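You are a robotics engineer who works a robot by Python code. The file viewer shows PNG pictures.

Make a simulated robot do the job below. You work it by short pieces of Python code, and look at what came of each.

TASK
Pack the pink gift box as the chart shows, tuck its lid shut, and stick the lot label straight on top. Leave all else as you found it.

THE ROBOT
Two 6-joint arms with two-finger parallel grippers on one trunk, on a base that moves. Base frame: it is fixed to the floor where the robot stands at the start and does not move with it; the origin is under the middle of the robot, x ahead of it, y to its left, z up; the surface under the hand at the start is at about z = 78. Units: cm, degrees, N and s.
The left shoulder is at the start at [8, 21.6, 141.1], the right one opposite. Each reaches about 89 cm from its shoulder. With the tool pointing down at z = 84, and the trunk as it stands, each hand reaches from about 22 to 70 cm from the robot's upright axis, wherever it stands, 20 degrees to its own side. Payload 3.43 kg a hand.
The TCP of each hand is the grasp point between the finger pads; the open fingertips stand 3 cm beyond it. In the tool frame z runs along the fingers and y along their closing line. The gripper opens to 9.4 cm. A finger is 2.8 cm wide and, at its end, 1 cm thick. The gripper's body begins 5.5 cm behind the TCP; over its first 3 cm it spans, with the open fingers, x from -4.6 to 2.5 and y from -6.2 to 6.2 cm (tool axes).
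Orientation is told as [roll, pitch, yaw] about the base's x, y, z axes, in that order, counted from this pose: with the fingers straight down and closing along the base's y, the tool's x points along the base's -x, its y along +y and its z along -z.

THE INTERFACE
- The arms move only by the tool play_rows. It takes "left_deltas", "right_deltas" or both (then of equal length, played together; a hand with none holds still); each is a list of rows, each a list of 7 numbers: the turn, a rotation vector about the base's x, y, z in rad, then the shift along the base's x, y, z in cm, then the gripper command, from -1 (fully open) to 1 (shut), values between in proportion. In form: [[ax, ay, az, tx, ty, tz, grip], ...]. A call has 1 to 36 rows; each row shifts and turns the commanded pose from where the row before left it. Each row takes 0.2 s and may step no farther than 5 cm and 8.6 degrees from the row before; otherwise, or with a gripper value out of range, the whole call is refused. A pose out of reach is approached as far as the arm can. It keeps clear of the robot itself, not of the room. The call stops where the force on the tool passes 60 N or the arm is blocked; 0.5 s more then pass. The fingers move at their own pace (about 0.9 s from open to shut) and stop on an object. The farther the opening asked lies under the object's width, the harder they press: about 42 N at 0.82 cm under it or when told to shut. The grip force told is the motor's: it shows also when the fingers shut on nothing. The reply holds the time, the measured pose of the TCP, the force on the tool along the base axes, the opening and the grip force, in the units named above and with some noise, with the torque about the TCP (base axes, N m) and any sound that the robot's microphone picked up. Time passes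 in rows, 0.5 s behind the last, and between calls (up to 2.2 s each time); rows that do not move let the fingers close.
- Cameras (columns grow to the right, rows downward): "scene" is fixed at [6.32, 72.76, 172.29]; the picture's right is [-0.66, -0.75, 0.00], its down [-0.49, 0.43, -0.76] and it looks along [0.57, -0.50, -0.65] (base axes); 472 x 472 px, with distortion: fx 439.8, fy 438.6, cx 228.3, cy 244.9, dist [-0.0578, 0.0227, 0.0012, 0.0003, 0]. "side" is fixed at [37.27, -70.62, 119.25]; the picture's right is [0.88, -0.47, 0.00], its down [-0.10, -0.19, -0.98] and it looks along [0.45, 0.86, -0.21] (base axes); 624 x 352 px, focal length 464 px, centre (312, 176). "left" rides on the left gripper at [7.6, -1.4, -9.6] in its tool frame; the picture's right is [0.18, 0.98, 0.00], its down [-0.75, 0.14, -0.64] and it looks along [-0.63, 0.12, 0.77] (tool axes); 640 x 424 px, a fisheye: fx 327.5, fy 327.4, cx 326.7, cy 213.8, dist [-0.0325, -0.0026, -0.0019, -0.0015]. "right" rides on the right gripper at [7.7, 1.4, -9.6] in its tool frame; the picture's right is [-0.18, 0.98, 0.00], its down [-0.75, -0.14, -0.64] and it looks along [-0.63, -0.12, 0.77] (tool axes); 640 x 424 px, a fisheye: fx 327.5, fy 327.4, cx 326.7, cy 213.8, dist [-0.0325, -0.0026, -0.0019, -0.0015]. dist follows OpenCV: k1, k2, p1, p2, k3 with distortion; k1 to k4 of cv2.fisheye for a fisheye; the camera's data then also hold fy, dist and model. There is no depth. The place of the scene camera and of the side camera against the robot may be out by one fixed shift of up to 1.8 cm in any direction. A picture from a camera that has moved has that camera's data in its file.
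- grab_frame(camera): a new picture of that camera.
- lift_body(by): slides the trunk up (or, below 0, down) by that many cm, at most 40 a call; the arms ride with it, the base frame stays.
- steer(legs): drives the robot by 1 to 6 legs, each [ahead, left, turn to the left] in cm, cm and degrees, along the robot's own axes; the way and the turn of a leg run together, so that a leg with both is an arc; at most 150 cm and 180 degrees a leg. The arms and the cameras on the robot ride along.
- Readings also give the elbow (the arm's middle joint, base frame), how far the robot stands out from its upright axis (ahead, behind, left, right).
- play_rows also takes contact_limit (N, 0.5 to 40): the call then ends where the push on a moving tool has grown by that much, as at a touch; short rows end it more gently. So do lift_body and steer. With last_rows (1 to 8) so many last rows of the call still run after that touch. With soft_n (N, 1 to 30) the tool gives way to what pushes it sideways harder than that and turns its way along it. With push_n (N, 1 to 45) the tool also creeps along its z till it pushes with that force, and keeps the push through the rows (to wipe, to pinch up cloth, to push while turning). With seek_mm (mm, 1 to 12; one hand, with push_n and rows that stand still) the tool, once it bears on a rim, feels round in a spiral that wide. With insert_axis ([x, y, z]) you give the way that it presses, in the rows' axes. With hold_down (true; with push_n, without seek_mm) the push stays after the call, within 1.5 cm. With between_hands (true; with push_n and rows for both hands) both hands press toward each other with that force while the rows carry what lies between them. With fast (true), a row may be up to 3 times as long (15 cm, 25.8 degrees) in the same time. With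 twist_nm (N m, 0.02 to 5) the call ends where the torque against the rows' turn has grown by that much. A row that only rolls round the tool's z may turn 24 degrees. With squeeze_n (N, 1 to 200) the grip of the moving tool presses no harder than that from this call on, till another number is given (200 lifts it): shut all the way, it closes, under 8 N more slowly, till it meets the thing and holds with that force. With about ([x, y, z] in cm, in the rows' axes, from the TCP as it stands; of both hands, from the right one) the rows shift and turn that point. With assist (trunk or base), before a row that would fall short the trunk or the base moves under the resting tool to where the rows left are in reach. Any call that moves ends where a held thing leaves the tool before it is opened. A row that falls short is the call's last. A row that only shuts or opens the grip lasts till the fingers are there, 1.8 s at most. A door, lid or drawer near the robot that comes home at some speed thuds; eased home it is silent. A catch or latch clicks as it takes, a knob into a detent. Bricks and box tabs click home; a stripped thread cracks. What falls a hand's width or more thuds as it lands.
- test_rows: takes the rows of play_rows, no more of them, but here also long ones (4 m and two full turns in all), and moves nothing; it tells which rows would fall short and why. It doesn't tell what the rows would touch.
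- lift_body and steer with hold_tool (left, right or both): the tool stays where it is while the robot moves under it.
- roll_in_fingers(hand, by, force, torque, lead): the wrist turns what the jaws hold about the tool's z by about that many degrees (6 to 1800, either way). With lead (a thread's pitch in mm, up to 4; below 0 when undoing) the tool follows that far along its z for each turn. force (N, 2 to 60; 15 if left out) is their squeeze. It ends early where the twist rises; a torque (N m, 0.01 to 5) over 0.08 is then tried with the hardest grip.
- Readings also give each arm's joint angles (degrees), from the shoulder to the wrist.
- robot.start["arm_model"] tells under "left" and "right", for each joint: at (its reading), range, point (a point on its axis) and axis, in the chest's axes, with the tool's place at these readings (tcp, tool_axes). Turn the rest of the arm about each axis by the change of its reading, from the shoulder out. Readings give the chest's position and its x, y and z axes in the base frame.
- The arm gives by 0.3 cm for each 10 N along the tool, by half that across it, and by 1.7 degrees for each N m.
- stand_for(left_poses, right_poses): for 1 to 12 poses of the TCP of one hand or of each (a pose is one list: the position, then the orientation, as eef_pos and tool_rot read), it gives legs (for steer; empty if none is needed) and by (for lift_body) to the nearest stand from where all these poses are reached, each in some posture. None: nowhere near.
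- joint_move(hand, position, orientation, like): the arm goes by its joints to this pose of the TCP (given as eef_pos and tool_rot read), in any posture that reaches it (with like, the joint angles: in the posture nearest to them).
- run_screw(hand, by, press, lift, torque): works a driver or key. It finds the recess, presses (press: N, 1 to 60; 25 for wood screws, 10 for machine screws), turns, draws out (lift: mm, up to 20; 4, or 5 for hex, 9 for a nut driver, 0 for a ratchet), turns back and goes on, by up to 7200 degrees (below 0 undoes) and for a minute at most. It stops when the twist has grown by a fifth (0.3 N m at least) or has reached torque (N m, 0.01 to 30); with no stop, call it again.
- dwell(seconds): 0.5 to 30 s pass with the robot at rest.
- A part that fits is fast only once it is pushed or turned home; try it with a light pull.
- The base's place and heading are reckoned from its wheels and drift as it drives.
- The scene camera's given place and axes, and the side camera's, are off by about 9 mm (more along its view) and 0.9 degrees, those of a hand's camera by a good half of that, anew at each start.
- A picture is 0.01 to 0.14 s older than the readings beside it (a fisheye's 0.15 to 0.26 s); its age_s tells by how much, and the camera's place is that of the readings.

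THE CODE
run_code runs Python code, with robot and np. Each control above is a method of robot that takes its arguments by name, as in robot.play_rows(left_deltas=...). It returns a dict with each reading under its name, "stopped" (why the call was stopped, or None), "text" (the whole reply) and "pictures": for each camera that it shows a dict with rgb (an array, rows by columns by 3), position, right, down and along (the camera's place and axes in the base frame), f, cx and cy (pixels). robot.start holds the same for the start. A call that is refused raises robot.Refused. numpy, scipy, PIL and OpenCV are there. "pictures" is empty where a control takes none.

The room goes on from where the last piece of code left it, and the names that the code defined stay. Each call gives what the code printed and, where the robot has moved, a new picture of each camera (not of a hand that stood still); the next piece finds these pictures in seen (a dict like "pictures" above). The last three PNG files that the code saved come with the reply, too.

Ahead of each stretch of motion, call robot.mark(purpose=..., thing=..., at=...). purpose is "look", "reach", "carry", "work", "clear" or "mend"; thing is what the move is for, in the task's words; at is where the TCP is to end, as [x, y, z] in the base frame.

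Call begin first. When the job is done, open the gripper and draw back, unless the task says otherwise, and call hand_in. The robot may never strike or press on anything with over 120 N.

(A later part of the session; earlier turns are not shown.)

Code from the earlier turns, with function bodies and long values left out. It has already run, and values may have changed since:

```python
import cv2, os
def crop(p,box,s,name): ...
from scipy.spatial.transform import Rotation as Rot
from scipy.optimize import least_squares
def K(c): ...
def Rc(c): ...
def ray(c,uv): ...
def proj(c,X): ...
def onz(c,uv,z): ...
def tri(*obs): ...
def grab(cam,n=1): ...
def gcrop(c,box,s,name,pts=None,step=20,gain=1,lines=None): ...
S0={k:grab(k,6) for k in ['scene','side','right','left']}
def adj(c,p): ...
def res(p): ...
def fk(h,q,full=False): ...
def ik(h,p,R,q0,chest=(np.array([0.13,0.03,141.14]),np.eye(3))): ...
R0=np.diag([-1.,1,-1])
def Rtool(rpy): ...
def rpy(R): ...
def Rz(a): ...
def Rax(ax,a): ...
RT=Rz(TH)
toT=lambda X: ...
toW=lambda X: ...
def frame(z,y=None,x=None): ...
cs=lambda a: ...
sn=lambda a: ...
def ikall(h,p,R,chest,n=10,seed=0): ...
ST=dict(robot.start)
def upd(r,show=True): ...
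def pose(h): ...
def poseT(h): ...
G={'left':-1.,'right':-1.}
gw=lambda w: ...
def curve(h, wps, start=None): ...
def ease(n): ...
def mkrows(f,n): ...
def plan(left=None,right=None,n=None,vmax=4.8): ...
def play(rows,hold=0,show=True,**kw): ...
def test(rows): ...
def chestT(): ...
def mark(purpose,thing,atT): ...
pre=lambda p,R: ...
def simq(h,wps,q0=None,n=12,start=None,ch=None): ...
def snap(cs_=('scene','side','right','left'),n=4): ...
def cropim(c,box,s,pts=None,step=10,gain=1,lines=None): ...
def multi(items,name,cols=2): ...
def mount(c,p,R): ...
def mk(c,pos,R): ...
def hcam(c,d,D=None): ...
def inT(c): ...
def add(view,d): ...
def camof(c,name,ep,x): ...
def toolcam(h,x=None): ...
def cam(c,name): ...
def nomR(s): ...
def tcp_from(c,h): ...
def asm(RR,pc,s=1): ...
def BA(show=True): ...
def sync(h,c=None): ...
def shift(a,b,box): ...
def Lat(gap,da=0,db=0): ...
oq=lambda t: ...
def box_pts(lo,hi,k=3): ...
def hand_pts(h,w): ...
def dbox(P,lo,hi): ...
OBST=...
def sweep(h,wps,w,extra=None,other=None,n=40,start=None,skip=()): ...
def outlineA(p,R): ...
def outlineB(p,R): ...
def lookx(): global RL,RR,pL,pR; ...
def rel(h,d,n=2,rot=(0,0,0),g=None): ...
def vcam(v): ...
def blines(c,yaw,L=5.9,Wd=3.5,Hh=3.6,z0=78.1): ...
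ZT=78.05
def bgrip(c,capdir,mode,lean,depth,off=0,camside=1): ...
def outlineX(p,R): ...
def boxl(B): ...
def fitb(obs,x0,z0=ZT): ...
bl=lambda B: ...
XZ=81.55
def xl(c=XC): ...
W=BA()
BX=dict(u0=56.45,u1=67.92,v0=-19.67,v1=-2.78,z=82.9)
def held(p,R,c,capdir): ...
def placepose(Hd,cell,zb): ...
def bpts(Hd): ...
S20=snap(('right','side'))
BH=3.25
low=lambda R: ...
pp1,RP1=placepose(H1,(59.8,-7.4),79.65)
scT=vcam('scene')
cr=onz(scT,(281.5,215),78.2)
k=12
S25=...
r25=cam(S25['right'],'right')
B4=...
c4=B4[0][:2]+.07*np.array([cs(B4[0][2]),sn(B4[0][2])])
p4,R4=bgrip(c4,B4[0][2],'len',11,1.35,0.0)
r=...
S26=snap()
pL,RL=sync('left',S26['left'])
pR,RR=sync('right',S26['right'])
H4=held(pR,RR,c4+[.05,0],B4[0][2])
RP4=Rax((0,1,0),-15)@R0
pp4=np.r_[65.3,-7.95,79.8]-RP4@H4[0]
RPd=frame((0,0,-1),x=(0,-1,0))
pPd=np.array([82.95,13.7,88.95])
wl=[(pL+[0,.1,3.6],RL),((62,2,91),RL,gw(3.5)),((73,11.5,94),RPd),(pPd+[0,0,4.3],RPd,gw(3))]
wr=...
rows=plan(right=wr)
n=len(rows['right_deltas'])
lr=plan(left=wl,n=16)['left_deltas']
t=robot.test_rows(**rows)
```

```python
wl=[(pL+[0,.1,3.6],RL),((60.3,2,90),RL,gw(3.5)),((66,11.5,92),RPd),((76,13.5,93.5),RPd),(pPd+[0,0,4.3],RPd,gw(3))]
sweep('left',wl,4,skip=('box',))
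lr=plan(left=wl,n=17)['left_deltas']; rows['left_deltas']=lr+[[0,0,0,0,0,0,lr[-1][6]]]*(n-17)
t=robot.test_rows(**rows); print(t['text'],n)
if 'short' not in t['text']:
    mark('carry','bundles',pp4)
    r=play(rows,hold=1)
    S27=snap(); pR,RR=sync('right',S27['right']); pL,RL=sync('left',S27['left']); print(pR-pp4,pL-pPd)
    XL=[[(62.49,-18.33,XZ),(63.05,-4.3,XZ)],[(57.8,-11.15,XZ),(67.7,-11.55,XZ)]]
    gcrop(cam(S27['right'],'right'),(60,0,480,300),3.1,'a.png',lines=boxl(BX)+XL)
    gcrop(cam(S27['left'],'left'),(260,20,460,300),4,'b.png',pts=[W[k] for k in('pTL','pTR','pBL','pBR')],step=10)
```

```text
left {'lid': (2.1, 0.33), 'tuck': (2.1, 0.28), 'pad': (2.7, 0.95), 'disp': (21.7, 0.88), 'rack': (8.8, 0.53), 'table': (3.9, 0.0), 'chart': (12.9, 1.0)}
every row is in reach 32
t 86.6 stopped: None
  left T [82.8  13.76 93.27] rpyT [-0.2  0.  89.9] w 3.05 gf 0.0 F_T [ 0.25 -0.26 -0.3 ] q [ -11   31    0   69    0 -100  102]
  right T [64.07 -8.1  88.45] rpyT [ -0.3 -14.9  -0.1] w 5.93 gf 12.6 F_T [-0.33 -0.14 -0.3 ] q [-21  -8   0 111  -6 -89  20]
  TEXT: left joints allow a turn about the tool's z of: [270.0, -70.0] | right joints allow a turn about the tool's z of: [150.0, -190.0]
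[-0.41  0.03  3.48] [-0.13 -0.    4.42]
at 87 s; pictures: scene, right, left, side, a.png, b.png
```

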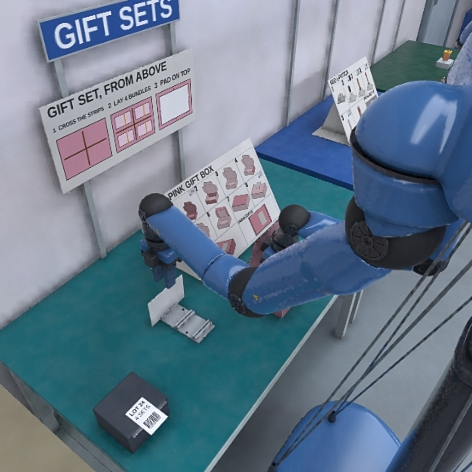

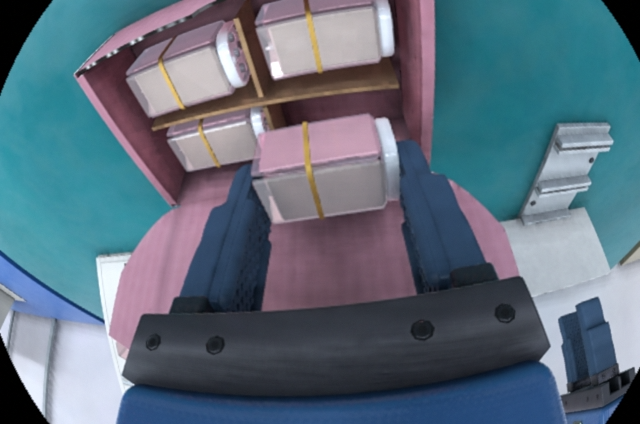

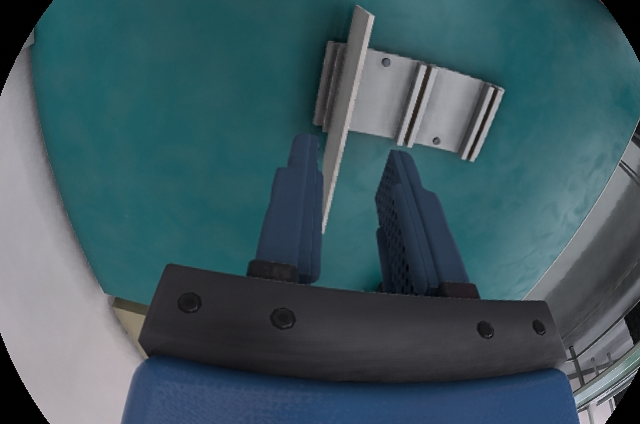

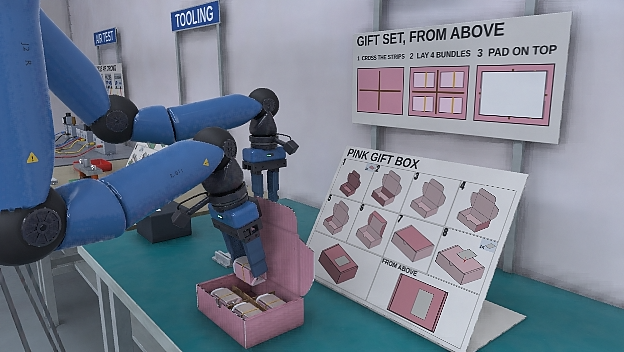

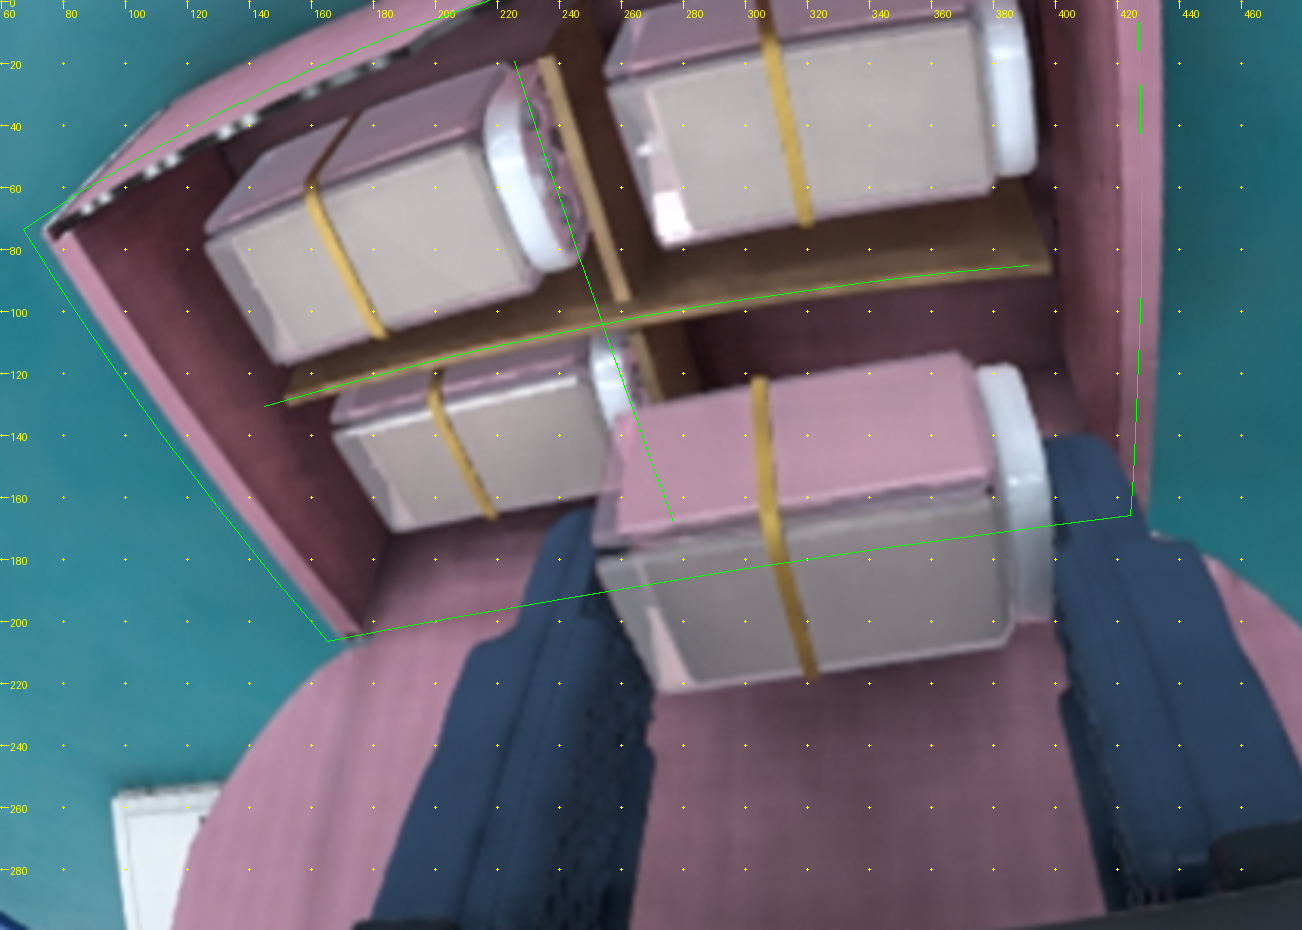

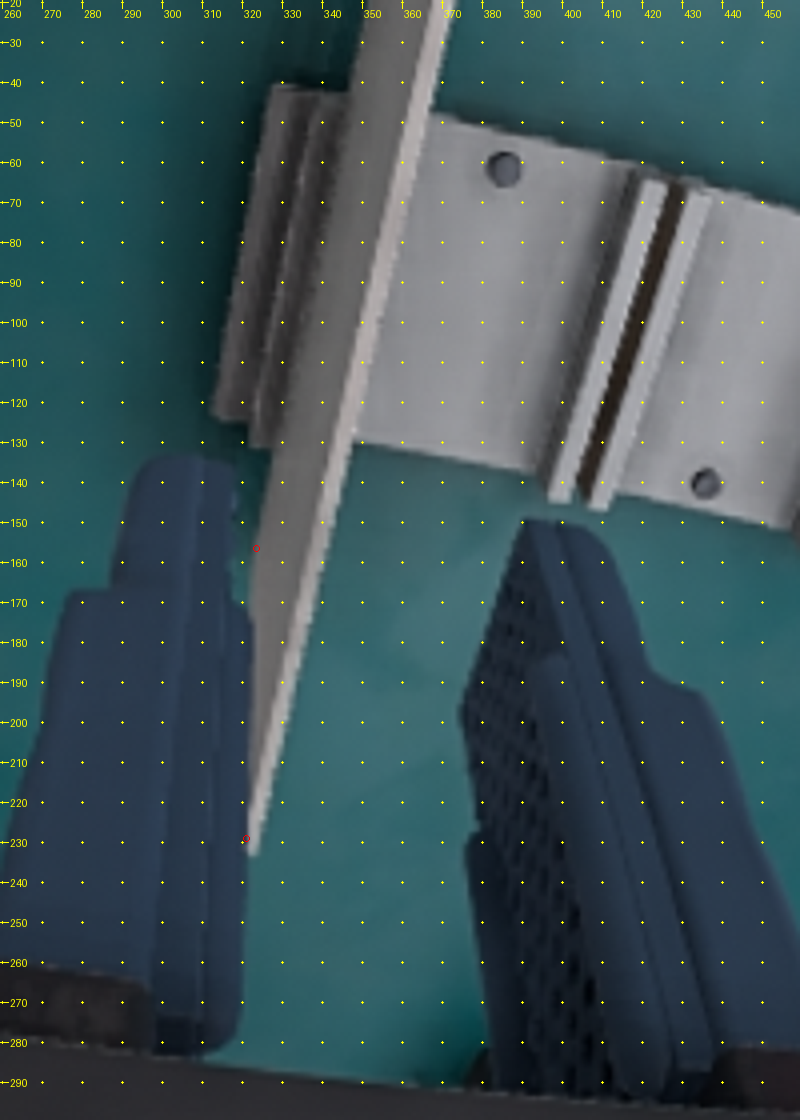

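```python
S28=snap(); pR,RR=sync('right',S28['right']); pL,RL=sync('left',S28['left']); print(pR-pp4,pL-pPd)
print(shift(S27['right'],S28['right'],(60,0,250,220)),shift(S20['side'],S28['side'],(190,290,250,350)),shift(S0['side'],S28['side'],(190,290,250,350)))
c=cam(S28['right'],'right')
gcrop(c,(60,0,480,300),3.1,'a.png',lines=boxl(BX)+XL)
multi([(S0['side'],(185,270,315,352),6),(S28['side'],(185,270,315,352),6)],'b.png',1)
```

```text
[-0.41  0.03  3.48] [-0.13 -0.    4.42]
((0.004420098953502816, 0.4899738686085584), 0.9692283391952514) ((0.058553959457352533, 0.07315641677417162), 0.6079549037085639) ((0.4007400163096726, 0.3300844399298164), 0.6547915278540717)
at 87 s; pictures: a.png, b.png
```

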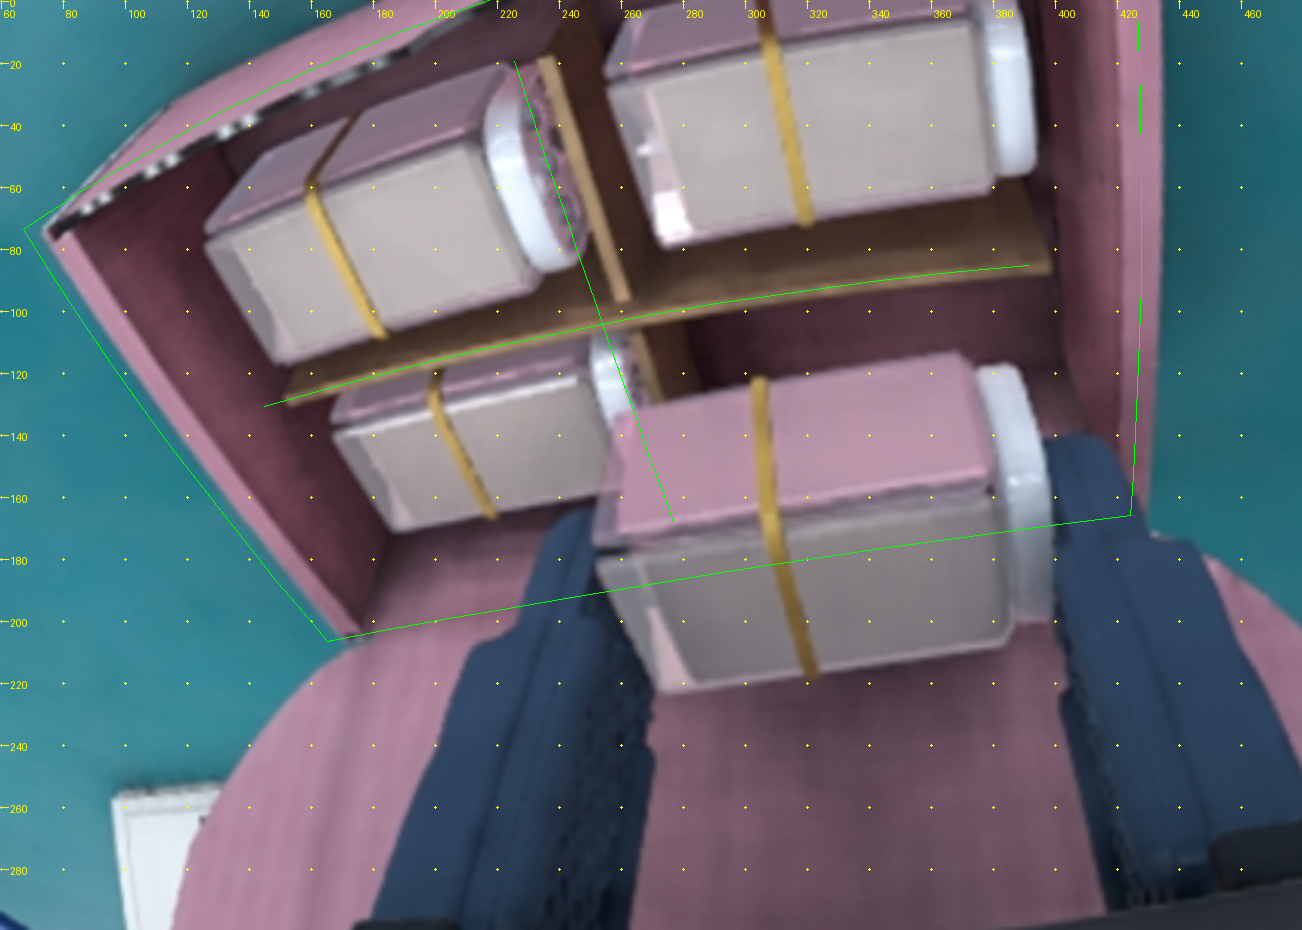

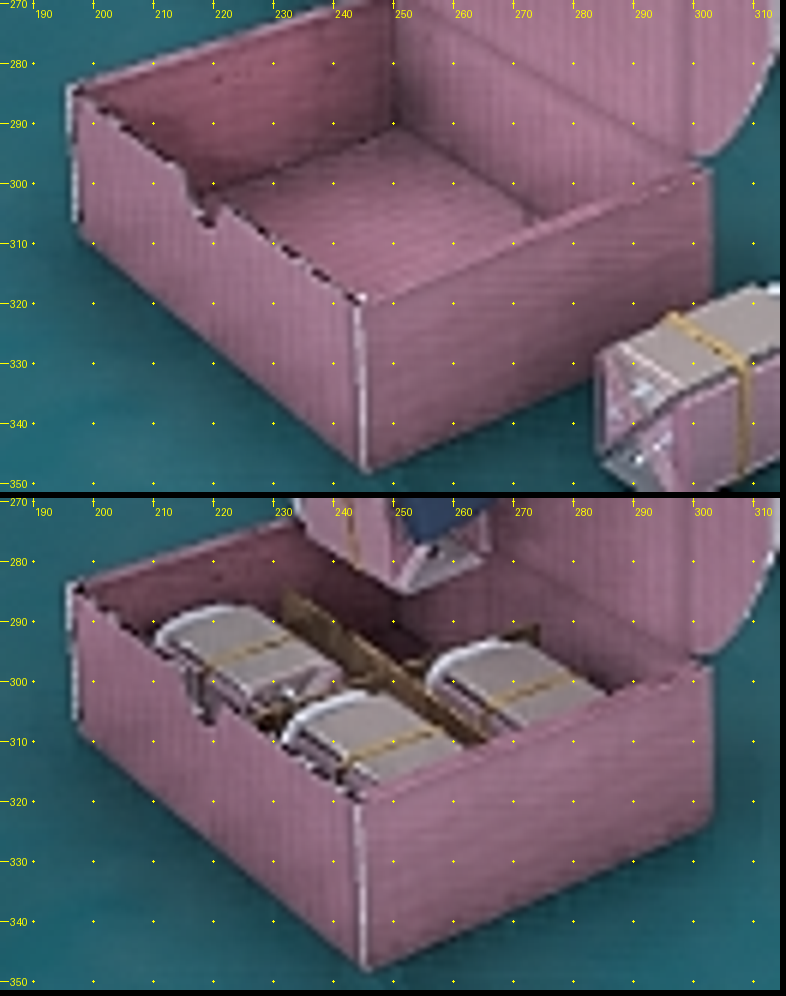

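```python
pp4b=pp4+[0,.28,0]; pPd=np.array([82.9,13.7,88.95])
mark('carry','bundles',pp4b)
r=play(plan(right=[(pp4b+[0,0,2.5],RP4),(pp4b,RP4)],left=[(pPd,RPd,gw(2))],n=6),contact_limit=3)
pR,RR=sync('right'); pL,RL=sync('left'); print(pR-pp4b,pL-pPd,poseT('right')[0])
if not r['stopped'] and np.abs(pR-pp4b).max()<.35:
    mark('reach','pad',pPd)
    r=play({'right_deltas':[[0,0,0,0,0,0,gw(6.4)]],'left_deltas':[[0,0,0,0,0,0,1]]},squeeze_n=20)
S29=snap(); pR,RR=sync('right',S29['right']); pL,RL=sync('left',S29['left'])
gcrop(cam(S29['right'],'right'),(40,0,480,300),3,'a.png',lines=boxl(BX)+XL)
```

```text
t 88.9 stopped: None
  left T [82.93 13.92 88.61] rpyT [ 0.1 -0.1 89.9] w 2.04 gf 0.1 F_T [0.   0.51 0.2 ] q [-11  31   0  61   0 -92 101]
  right T [64.59 -7.61 84.93] rpyT [  0.  -15.2   0.3] w 5.93 gf 12.1 F_T [-0.02 -0.1   0.3 ] q [-21  -8   0 104  -5 -82  20]
  TEXT: left joints allow a turn about the tool's z of: [270.0, -70.0] | right joints allow a turn about the tool's z of: [150.0, -190.0]
[-0.01  0.05  0.2 ] [ 0.07  0.16 -0.18] [64.44 -7.62 85.1 ]
t 90.9 stopped: None
  left T [82.94 13.92 88.72] rpyT [-0.2 -0.2 90.1] w 0.16 gf 22.3 F_T [1.88 0.74 1.4 ] q [-11  31   0  61   0 -92 102]
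  right T [64.62 -7.6  84.9 ] rpyT [  0.  -15.2   0.3] w 6.4 gf 0.0 F_T [0.37 0.33 0.3 ] q [-21  -8   0 104  -5 -82  20]
  TEXT: left joints allow a turn about the tool's z of: [270.0, -70.0] | right joints allow a turn about the tool's z of: [150.0, -190.0]
at 91 s; pictures: scene, right, left, side, a.png
```

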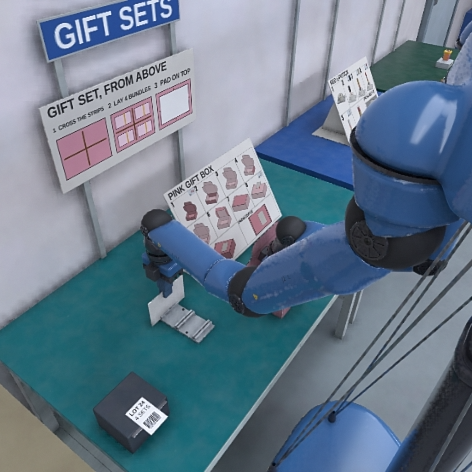

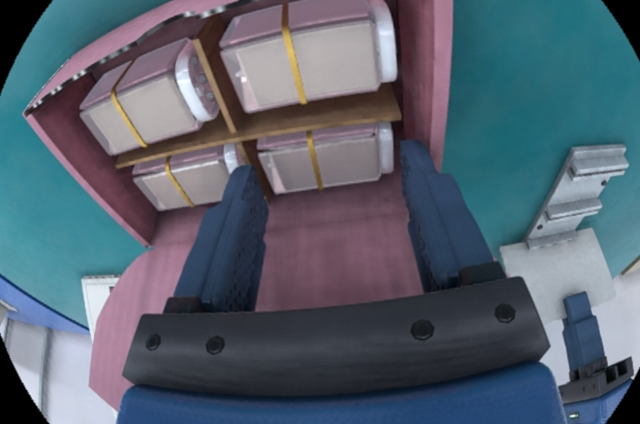

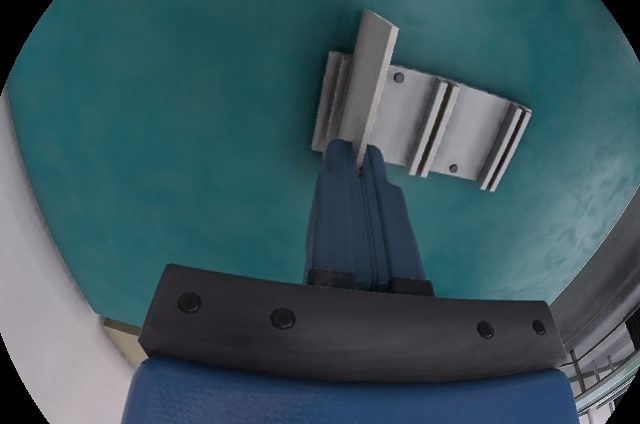

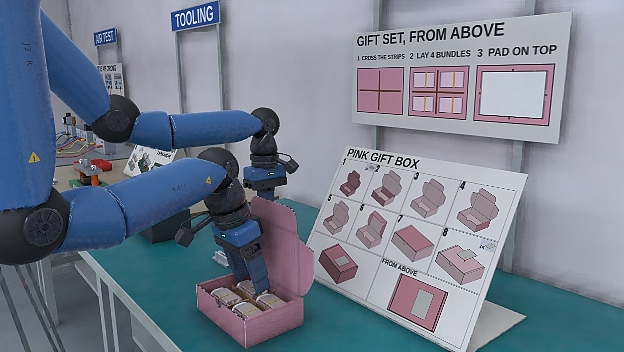

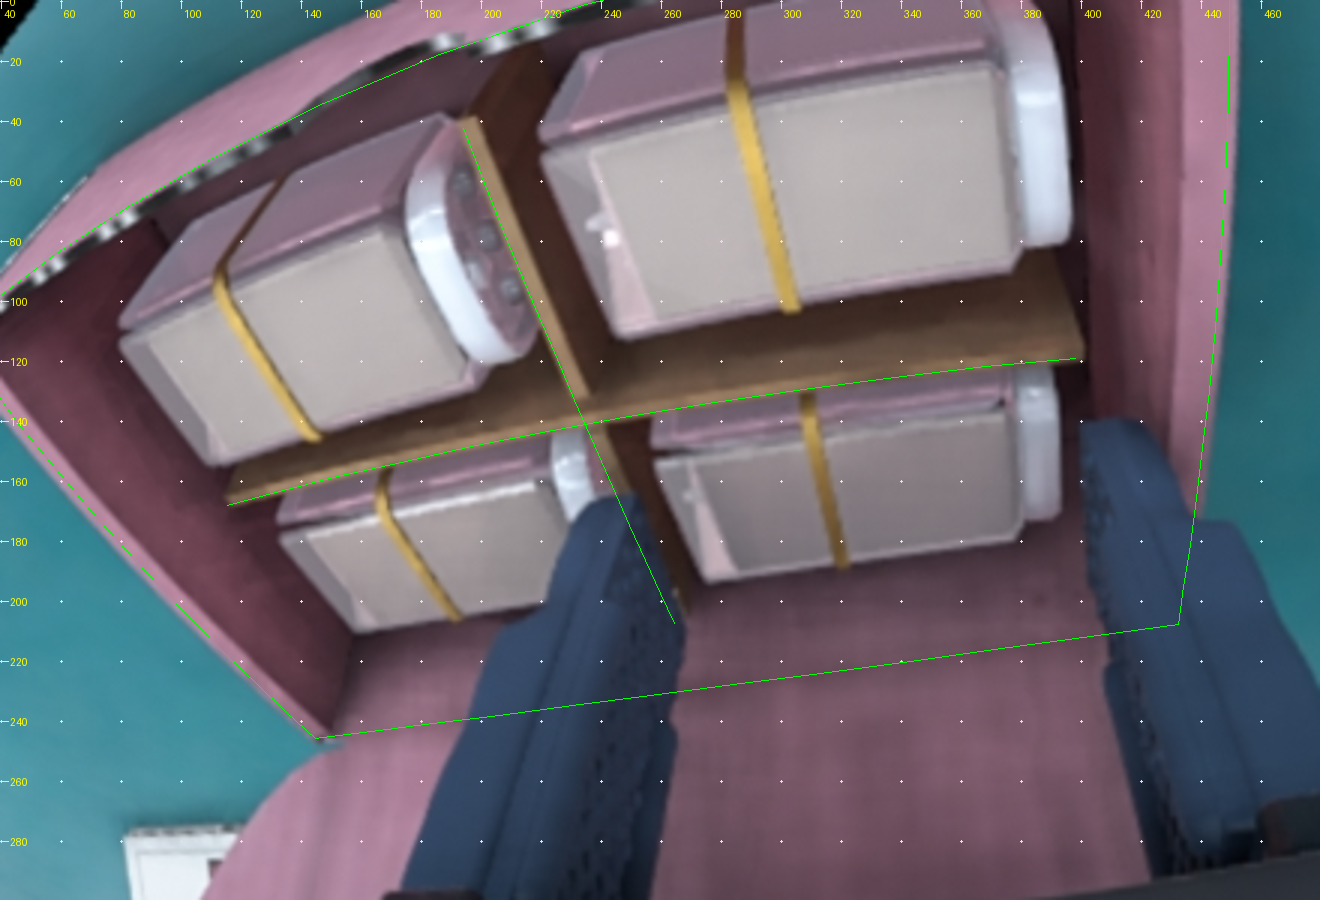

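```python
def sync2(h,c=None):
    p0,R0_=poseT(h); p,R=tcp_from(c or grab(h),h); p=(p+p0)/2; R=Rot.from_matrix([R,R0_]).mean().as_matrix()
    ST[h+'_eef_pos']=toW(p); ST[h+'_tool_rot']=rpy(RT@R); return p,R
pL=(pL+np.array([82.94,13.92,88.72]))/2; pR=(pR+np.array([64.62,-7.6,84.9]))/2
for h,p in(('left',pL),('right',pR)): ST[h+'_eef_pos']=toW(p)
PE=np.array([pL[1]-13.72,0,pL[2]-78.55]); print(PE)
Pp=PE+box_pts((-6.65,-.1,-9.1),(6.65,.1,0),5)
Rp=Rax((0,1,0),-48)@RPd; pe=np.array([66.95,-11.17,81.75]); pPl=pe-Rp@PE; print(pPl)
OBST.pop('pad')
wl=[(pL+[0,0,3],RL),((75,12,94.5),Rax((0,1,0),-8)@RPd),((62,5,94),Rax((0,1,0),-25)@RPd),((57.8,-4,92.5),Rax((0,1,0),-42)@RPd),(pPl+[-.6,0,2.6],Rp)]
RW=frame((0,sn(30),-cs(30)),x=(0,-1,0))
wr=[(pR+[-.5,0,3.4],RR),((61,-17,89.5),Rz(15)@RR),((60,-27,90.5),Rz(-30)@RW,gw(4)),((62,-35,91),RW,gw(3))]
sweep('left',wl,.2,Pp,other=np.array([62,-35,91])+hand_pts('right',3)@RW.T); sweep('right',wr,6,skip=('box',))
lr=plan(left=wl,n=20)['left_deltas']; rr_=plan(right=wr,n=16)['right_deltas']
rows={'left_deltas':lr,'right_deltas':rr_+[[0,0,0,0,0,0,rr_[-1][6]]]*(len(lr)-len(rr_))}
t=robot.test_rows(**rows); print(t['text'],len(lr),len(rr_))
a=np.array(rows['left_deltas']);b=np.array(rows['right_deltas'])
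print(np.c_[toT(np.cumsum(a[:,3:6],0))+pL,toT(np.cumsum(b[:,3:6],0))+pR][::2])
```

```text
[ 0.12  0.   10.22]
[ 59.36 -11.05  88.59]
left {'lid': (0.0, 0.53), 'tuck': (5.1, 0.55), 'box': (1.4, 1.0), 'disp': (17.4, 0.2), 'rack': (0.0, 0.0), 'table': (0.4, 0.0), 'chart': (7.2, 0.23), 'other': (14.5, 1.0)}
right {'lid': (0.2, 0.0), 'tuck': (0.4, 0.03), 'disp': (38.5, 0.0), 'rack': (14.1, 0.0), 'table': (3.6, 0.0), 'chart': (13.2, 0.0)}
left hand would fall short: row 15, 16, 17, 18, 19, 20 (row 15: the arm would meet the robot's body; short by 0.3 cm and 1.0 degrees; no clear posture reaches the last pose from here; it does with the base -10.0 cm ahead and 0.0 to the left and the trunk moved by -30.0; with assist the robot looks for a place from which the rows are in reach)
right hand would fall short: row 16, 17 (row 16: joint 5 at its end (1 is at the shoulder); short by 1.2 cm and 4.0 degrees; the last pose is in reach with the trunk moved by 5.0 cm; with assist the robot looks for a place from which the rows are in reach) 20 18
[[ 82.97  13.84  89.53  64.44  -7.61  86.2 ]
 [ 82.82  13.81  92.21  63.4   -8.69  88.83]
 [ 77.92  12.77  94.19  60.99 -17.06  89.51]
 [ 72.64  11.2   94.48  60.5  -20.6   89.89]
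 [ 67.61   9.02  94.35  60.18 -23.12  90.16]
 [ 63.26   6.22  94.11  60.02 -25.54  90.38]
 [ 60.2    2.6   93.68  60.13 -28.63  90.62]
 [ 58.    -2.31  92.8   61.03 -32.17  90.85]
 [ 57.93  -7.23  91.91  61.83 -34.52  90.98]
 [ 58.54 -10.4   91.31  62.   -35.    91.  ]]
at 91 s; pictures: scene, side
```

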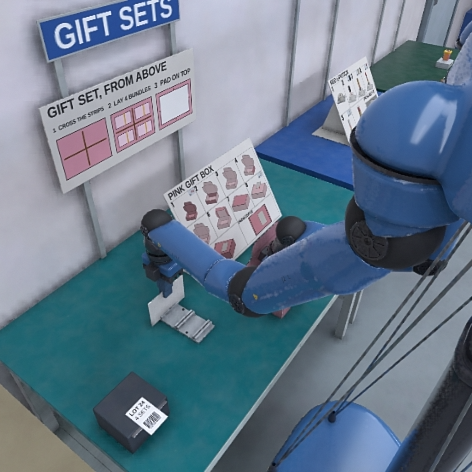

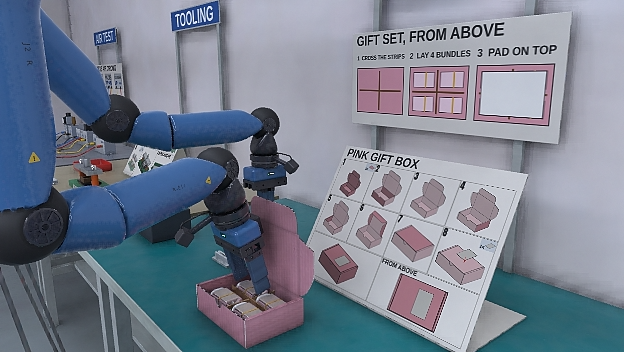

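```python
def tpath(h,wps,sh=(0,0,0),name='',start=None):
    p,R=poseT(h); rows=[]
    for w in wps:
        q=np.array(w[0],float)+sh; rv=Rot.from_matrix(w[1]@R.T).as_rotvec(); k=1 if np.linalg.norm(rv)<1.5 else 2
        for i in range(k): rows.append([float(x) for x in np.r_[toW(rv)/k,toW(q-p)/k,G[h]]])
        p,R=q,w[1]
    try: print(name,len(rows),'->',robot.test_rows(**{h+'_deltas':rows})['text'])
    except Exception as e: print(name,'ERR',e)
SH=np.array([10,10,0.])
tpath('left',[((65,5,94),Rax((0,1,0),-25)@RPd),(pPl+[-.6,0,2.6],Rp),(pPl,Rp),(pPl-4*Rp[:,2],Rp)],SH,'pad')
chN=(chestT()[0]-SH,chestT()[1])
CR=np.array([67.75,-11.2,93.95])
def tuckpose(a,lean,camup,vg=-6.3,w=2.4):
    z=np.array([0,-cs(lean),-sn(lean)]); R=frame(z,x=(0,0,camup)); tip=np.array([67.75,vg,93.95+w]); Q=Rax((0,1,0),-a)
    return CR+Q@(tip-2.9*z-CR),Q@R
for lean in(0,25):
  for cu in(1,-1):
    print('tuck',lean,cu,[[q.round(0).tolist() for q in ikall('left',*tuckpose(a,lean,cu),chN,6)] for a in(0,125)])
for yaw in(0,-25):
  for s in(1,-1):
    Rl=Rz(yaw)@frame((1,0,0),x=(0,s,0)); Rl2=Rax((0,1,0),8)@Rl
    print('label',yaw,s,[q.round(0).tolist() for q in ikall('left',np.array([60.5,42.1,85.4])-2.9*Rl[:,2],Rl,chN,6)],[q.round(0).tolist() for q in ikall('left',np.array([59.9,-13.2,84.2])-2.9*Rl2[:,2],Rl2,chN,6)])
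```

```text
pad 4 -> left hand would fall short: row 2, 3, 4 (row 2: the arm would meet the other arm; short by 6.0 cm and 8.0 degrees; the last pose is in reach with the trunk moved by 5.0 cm; with assist the robot looks for a place from which the rows are in reach)
tuck 0 1 [[[3.0, 24.0, 0.0, 48.0, 89.0, -93.0, 72.0], [3.0, 24.0, 0.0, 48.0, -91.0, 93.0, -108.0]], [[3.0, 24.0, 0.0, 40.0, 89.0, -93.0, -61.0], [3.0, 25.0, 0.0, 40.0, -91.0, 93.0, 119.0]]]
tuck 0 -1 [[[3.0, 24.0, 0.0, 48.0, 89.0, -93.0, -108.0], [3.0, 24.0, 0.0, 48.0, -91.0, 93.0, 72.0]], [[3.0, 24.0, 0.0, 40.0, 89.0, -93.0, 120.0], [3.0, 24.0, 0.0, 40.0, -91.0, 93.0, -61.0]]]
tuck 25 1 [[[1.0, 19.0, 0.0, 74.0, 65.0, -92.0, 93.0], [1.0, 19.0, 0.0, 74.0, -115.0, 92.0, -87.0]], [[1.0, 14.0, 0.0, 45.0, 113.0, -81.0, -68.0], [1.0, 14.0, 0.0, 45.0, -67.0, 81.0, 112.0]]]
tuck 25 -1 [[[1.0, 19.0, 0.0, 74.0, 65.0, -92.0, -87.0], [1.0, 19.0, 0.0, 74.0, -115.0, 92.0, 93.0]], [[1.0, 14.0, 0.0, 45.0, -67.0, 81.0, -68.0], [1.0, 14.0, 0.0, 45.0, 113.0, -81.0, 112.0]]]
label 0 1 [[59.0, 6.0, 0.0, 53.0, -72.0, 64.0, -36.0], [59.0, 6.0, 0.0, 53.0, 108.0, -64.0, 144.0]] [[-59.0, 3.0, 0.0, 60.0, 83.0, 59.0, -154.0], [-59.0, 3.0, 0.0, 60.0, -97.0, -59.0, 26.0]]
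label 0 -1 [[59.0, 6.0, 0.0, 53.0, 108.0, -64.0, -36.0], [59.0, 6.0, 0.0, 52.0, -72.0, 64.0, 144.0]] [[-59.0, 3.0, 0.0, 60.0, 83.0, 59.0, 26.0], [-59.0, 3.0, 0.0, 60.0, -97.0, -59.0, -154.0]]
label -25 1 [] [[-44.0, -7.0, 0.0, 71.0, 46.0, 26.0, -127.0]]
label -25 -1 [] [[-44.0, -7.0, 0.0, 71.0, 46.0, 26.0, 53.0], [-44.0, -7.0, 0.0, 71.0, -134.0, -26.0, -127.0]]
at 91 s; pictures: scene, side
```

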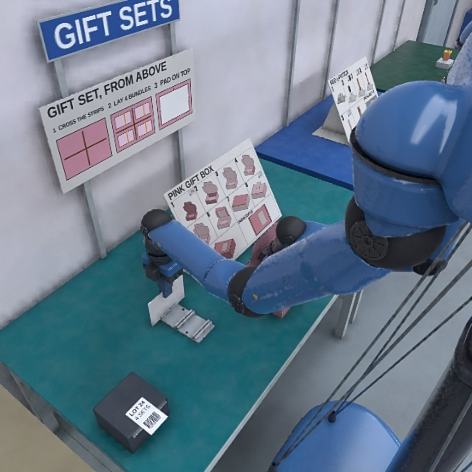

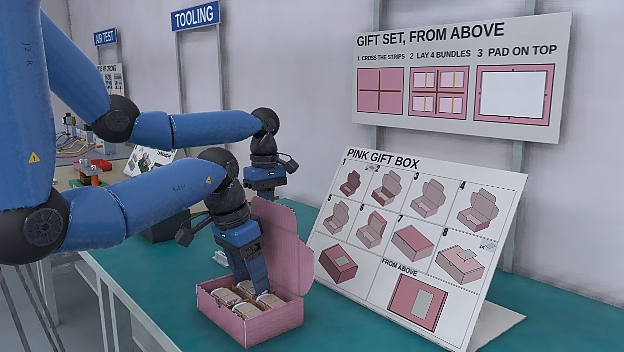

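```python
RW=Rz(40)@Rax((0,1,0),-20)@R0
wl=[(pL+[0,0,3],RL),((78,15,94),Rax((0,1,0),-10)@RPd),((70.5,17.5,94),Rax((0,1,0),-25)@RPd)]
wr=[(pR+[-.6,0,3.4],RR),((61.5,-14,89.7),Rz(12)@RR),((61,-22,91),RW,gw(3))]
sweep('left',wl,.2,Pp); sweep('right',wr,6,skip=('box',))
rows=plan(left=wl,right=wr,n=10); t=robot.test_rows(**rows); print(t['text'])
if 'short' not in t['text']:
    mark('carry','pad',(70.5,17.5,94))
    r=play(rows)
    tpath('left',[((60,5,94),Rax((0,1,0),-35)@RPd),(pPl+[-.6,0,2.6],Rp),(pPl,Rp),(pPl-4*Rp[:,2],Rp)],SH,'pad')
    for yaw in(0,-15,-25):
        Rl2=Rax((0,1,0),8)@Rz(yaw)@frame((1,0,0),x=(0,1,0)); p=np.array([59.9,-13.2,84.2])-2.9*Rl2[:,2]
        tpath('left',[((60,5,94),Rax((0,1,0),-35)@RPd),((58,-5,90),Rax((0,1,0),-70)@RPd),(p,Rl2@Rz(180)),(p-[3,0,0],Rl2@Rz(180))],SH,'label %d'%yaw)
```

```text
left {'lid': (10.6, 0.83), 'tuck': (11.1, 0.83), 'box': (15.1, 0.83), 'disp': (12.1, 1.0), 'rack': (0.0, 0.0), 'table': (0.4, 0.0), 'chart': (8.1, 0.2)}
right {'lid': (0.2, 0.0), 'tuck': (0.5, 0.08), 'disp': (38.5, 0.0), 'rack': (14.1, 0.0), 'table': (3.6, 0.0), 'chart': (13.2, 0.0)}
every row is in reach
t 93.5 stopped: None
  left T [70.46 17.62 93.71] rpyT [-24.4   0.1  90. ] w 0.16 gf 22.1 F_T [ 0.55  0.2  -0.5 ] q [-12  -4   0 114  -5 -87 102]
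  right T [ 61.15 -21.99  91.01] rpyT [  0.3 -19.9  40. ] w 3.54 gf 0.1 F_T [-0.14  0.33 -0.2 ] q [ 17 -13   0 119  17 -95 -54]
  TEXT: left joints allow a turn about the tool's z of: [270.0, -70.0] | right joints allow a turn about the tool's z of: [220.0, -110.0]
pad 4 -> every row is in reach
label 0 4 -> left hand would fall short: row 3, 4 (row 3: joint 6 at its end (1 is at the shoulder); short by 9.3 cm and 12.0 degrees; no clear posture reaches the last pose from here; it does with the base -7.1 cm ahead and -7.1 to the left; it does with the tool turned by [-2.0, 0.0, -15.0] degrees about the base axes; with assist the robot looks for a place from which the rows are in reach)
label -15 4 -> left hand would fall short: row 3, 4 (row 3: joint 6 at its end (1 is at the shoulder); short by 8.7 cm and 18.0 degrees; another posture of the arm reaches the last pose; with assist the robot looks for a place from which the rows are in reach)
label -25 4 -> left hand would fall short: row 3, 4 (row 3: joint 6 at its end (1 is at the shoulder); short by 8.3 cm and 26.0 degrees; another posture of the arm reaches the last pose; with assist the robot looks for a place from which the rows are in reach)
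at 94 s; pictures: scene, right, left, side
```

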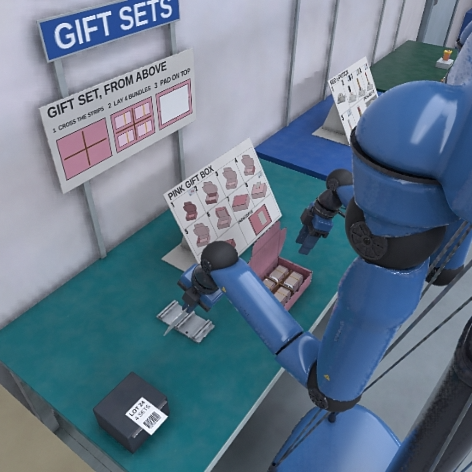

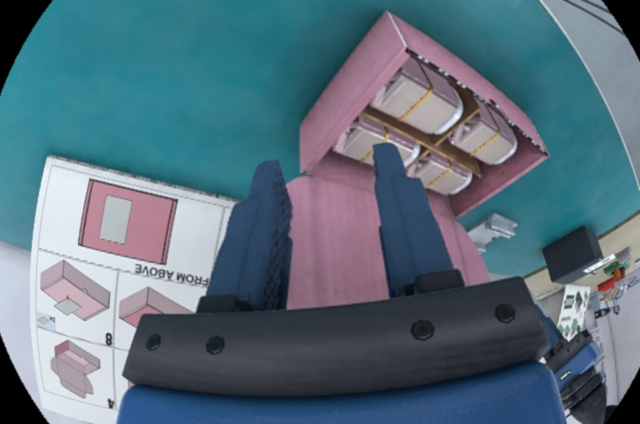

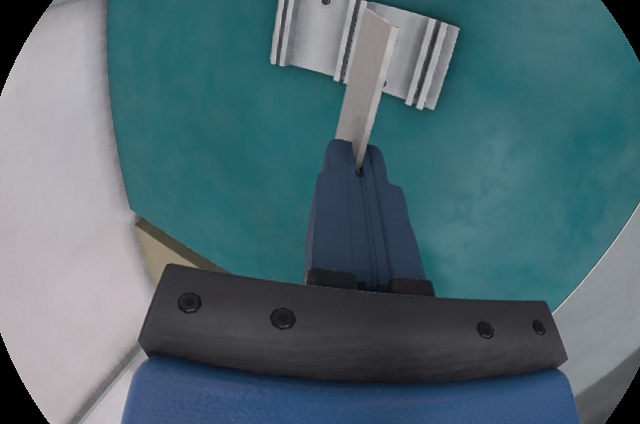

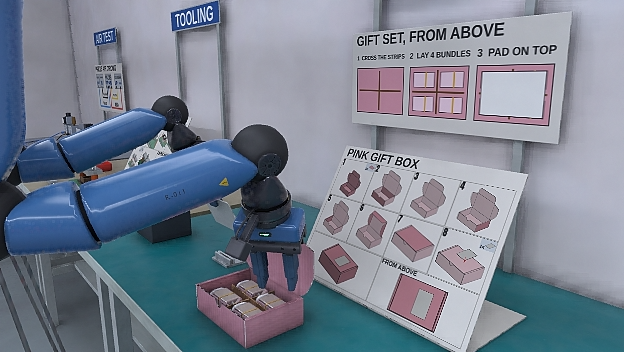

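```python
S30=snap()
mark('carry','pad',(60.5,7.5,94))
r=upd(robot.steer(legs=[[-10,-10,0]])); print(ST['robot x, y, heading'],chestT()[0])
S31=snap(); pR,RR=sync('right',S31['right']); pL,RL=sync('left',S31['left']); print(pL,pR)
c=cam(S31['right'],'right')
gcrop(c,(340,40,600,300),4.5,'a.png',lines=boxl(BX),step=10)
gcrop(cam(S30['right'],'right'),(60,160,200,280),8,'b.png',step=10)
```

```text
t 95.5 stopped: None
  left T [60.74  7.38 93.98] rpyT [-24.9  -0.3  90.1] w 0.16 gf 21.9 F_T [-0.08 -0.39  0.2 ] q [-13  -4   0 114  -6 -87 102]
  right T [ 51.34 -32.1   91.02] rpyT [  0.4 -20.   39.9] w 2.95 gf 0.0 F_T [-0.55  0.31  0.4 ] q [ 17 -13   0 119  17 -95 -54]
[13.9, -4.33, 10.9] [ 12.53  -7.18 141.19]
[60.72  7.2  93.88] [ 51.23 -32.23  90.93]
at 96 s; pictures: scene, right, left, side, a.png, b.png
```

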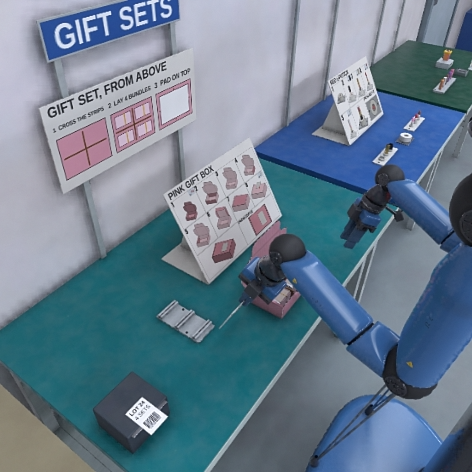

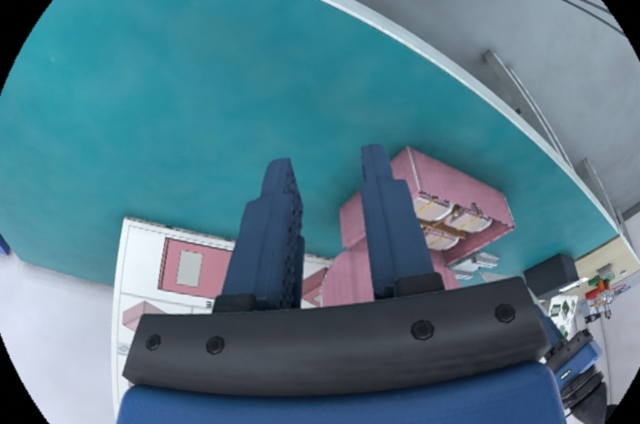

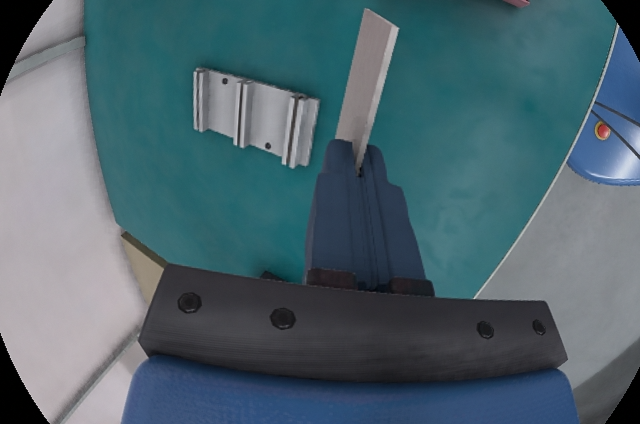

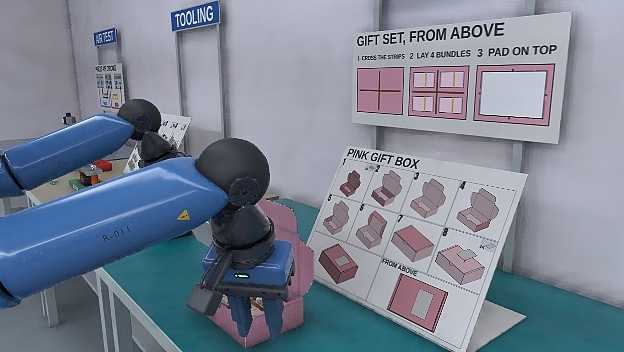

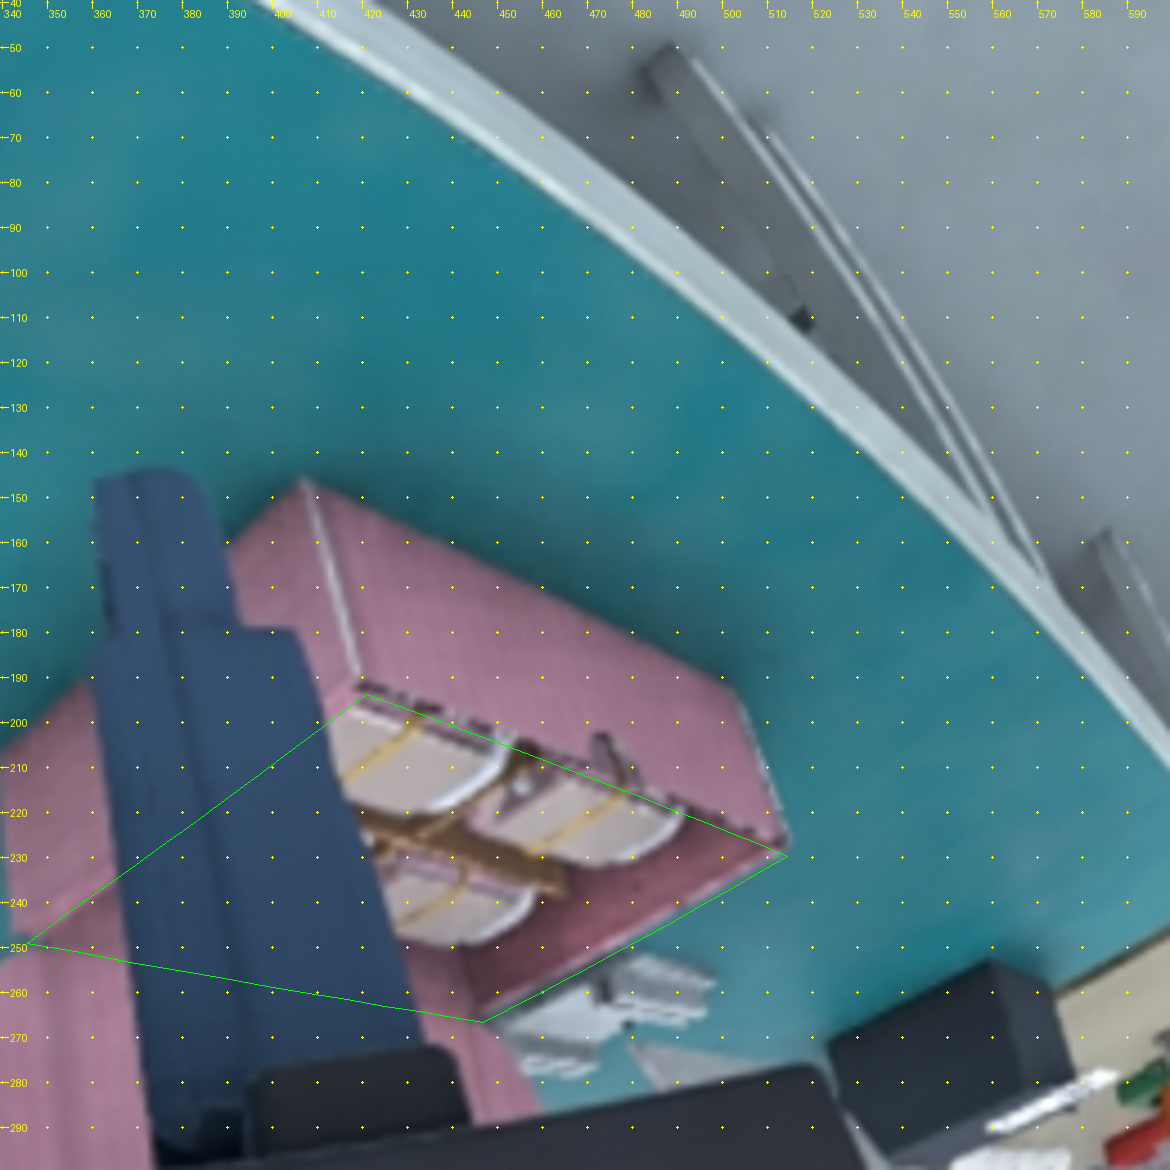

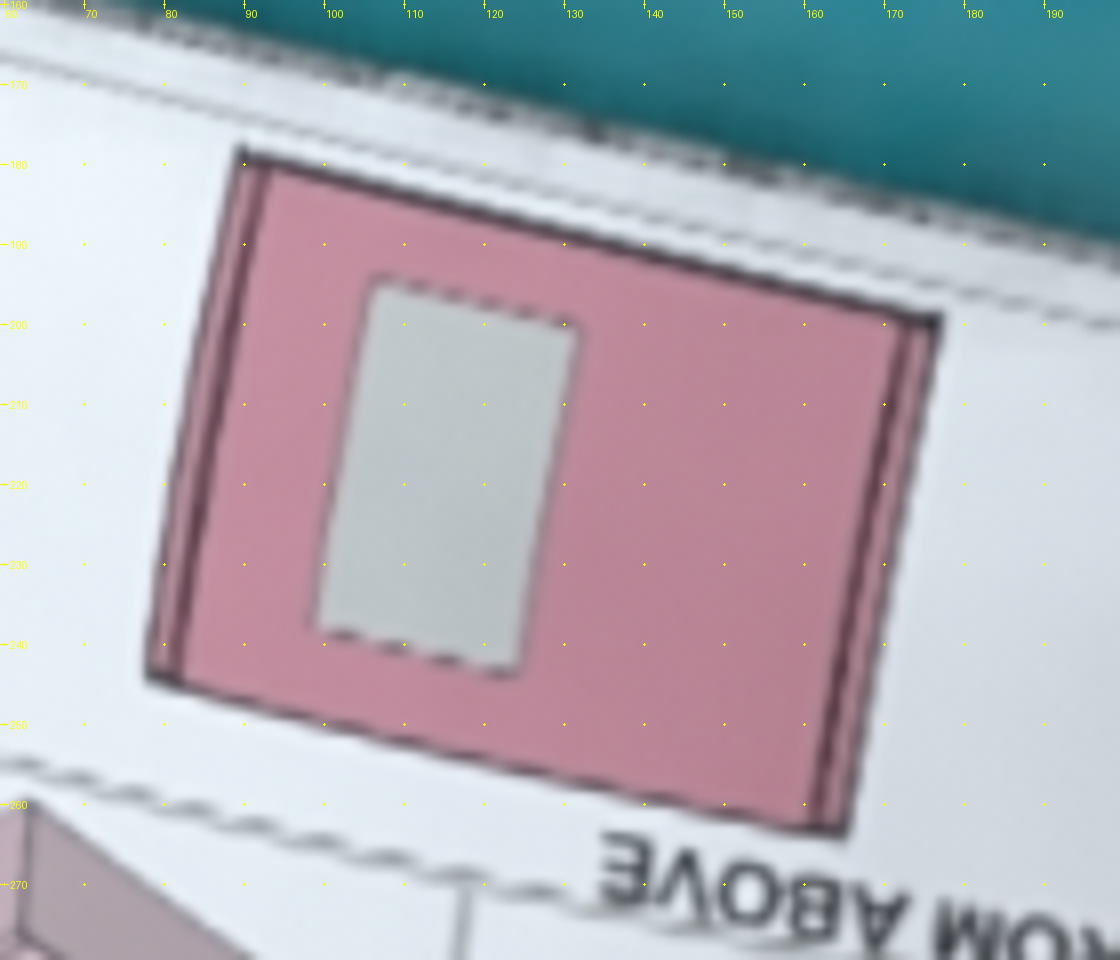

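```python
BM2={'FLt':(-5.73,8.45,82.9),'FRt':(-5.73,-8.45,82.9),'BLt':(5.73,8.45,82.9),'BRt':(5.73,-8.45,82.9),'FLb':(-5.77,8.42,78.14),'FRb':(-5.77,-8.42,78.14),'BRb':(5.7,-8.42,78.14),'BLb':(5.7,8.42,78.14)}
def fitbox(obs,x0=(62.2,-11.2,0)):
    def f(x): return np.concatenate([proj(c,np.r_[x[:2],0]+Rz(x[2])@BM2[k])-uv for c,d in obs for k,uv in d.items()])
    s=least_squares(f,x0,loss='soft_l1'); return s.x,np.abs(s.fun).mean()
r31=cam(S31['right'],'right'); l31=cam(S31['left'],'left'); r30=cam(S30['right'],'right'); l30=cam(S30['left'],'left')
print(fitbox([(r31,dict(FRt=(419.7,191.5),FRb=(407,146),FLt=(514.5,227.5),FLb=(503,192.5),BRt=(343,247),BLt=(446,265)))]))
print(onz(l31,[(224.7,81),(268.3,146)],78.7),W['bolt2'],W['bolt1'])
n2=lambda c,uv:(lambda d:d[:,:2]/d[:,2:])(ray(c,uv)@Rc(c).T).astype(np.float32)
Hh=cv2.getPerspectiveTransform(n2(r30,[(165,263.7),(78.2,244),(89.5,178.7),(176.7,199.3)]),np.float32([(-8.45,5.73),(8.45,5.73),(8.45,-5.73),(-8.45,-5.73)]))
Lq=cv2.perspectiveTransform(n2(r30,[(124.3,244),(98.8,238),(106.3,194),(132,200)])[None],Hh)[0]; print(Lq,Lq.mean(0))
multi([(l31,(185,55,335,180),6,dict(pts=[W['bolt1'],W['bolt2'],W['rFL']])),(r30,(290,0,560,230),3.3,dict(lines=boxl(BX)))],'a.png')
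```

```text
(array([ 61.84, -11.78,   0.03]), np.float64(0.4650050317918968))
[[79.74 10.56 78.7 ]
 [73.74 16.18 78.7 ]] [80.   11.02 78.81] [74.05 16.45 78.65]
[[-0.48  3.82]
 [ 4.52  3.82]
 [ 4.55 -3.87]
 [-0.46 -3.88]] [ 2.03 -0.03]
at 96 s; pictures: a.png
```

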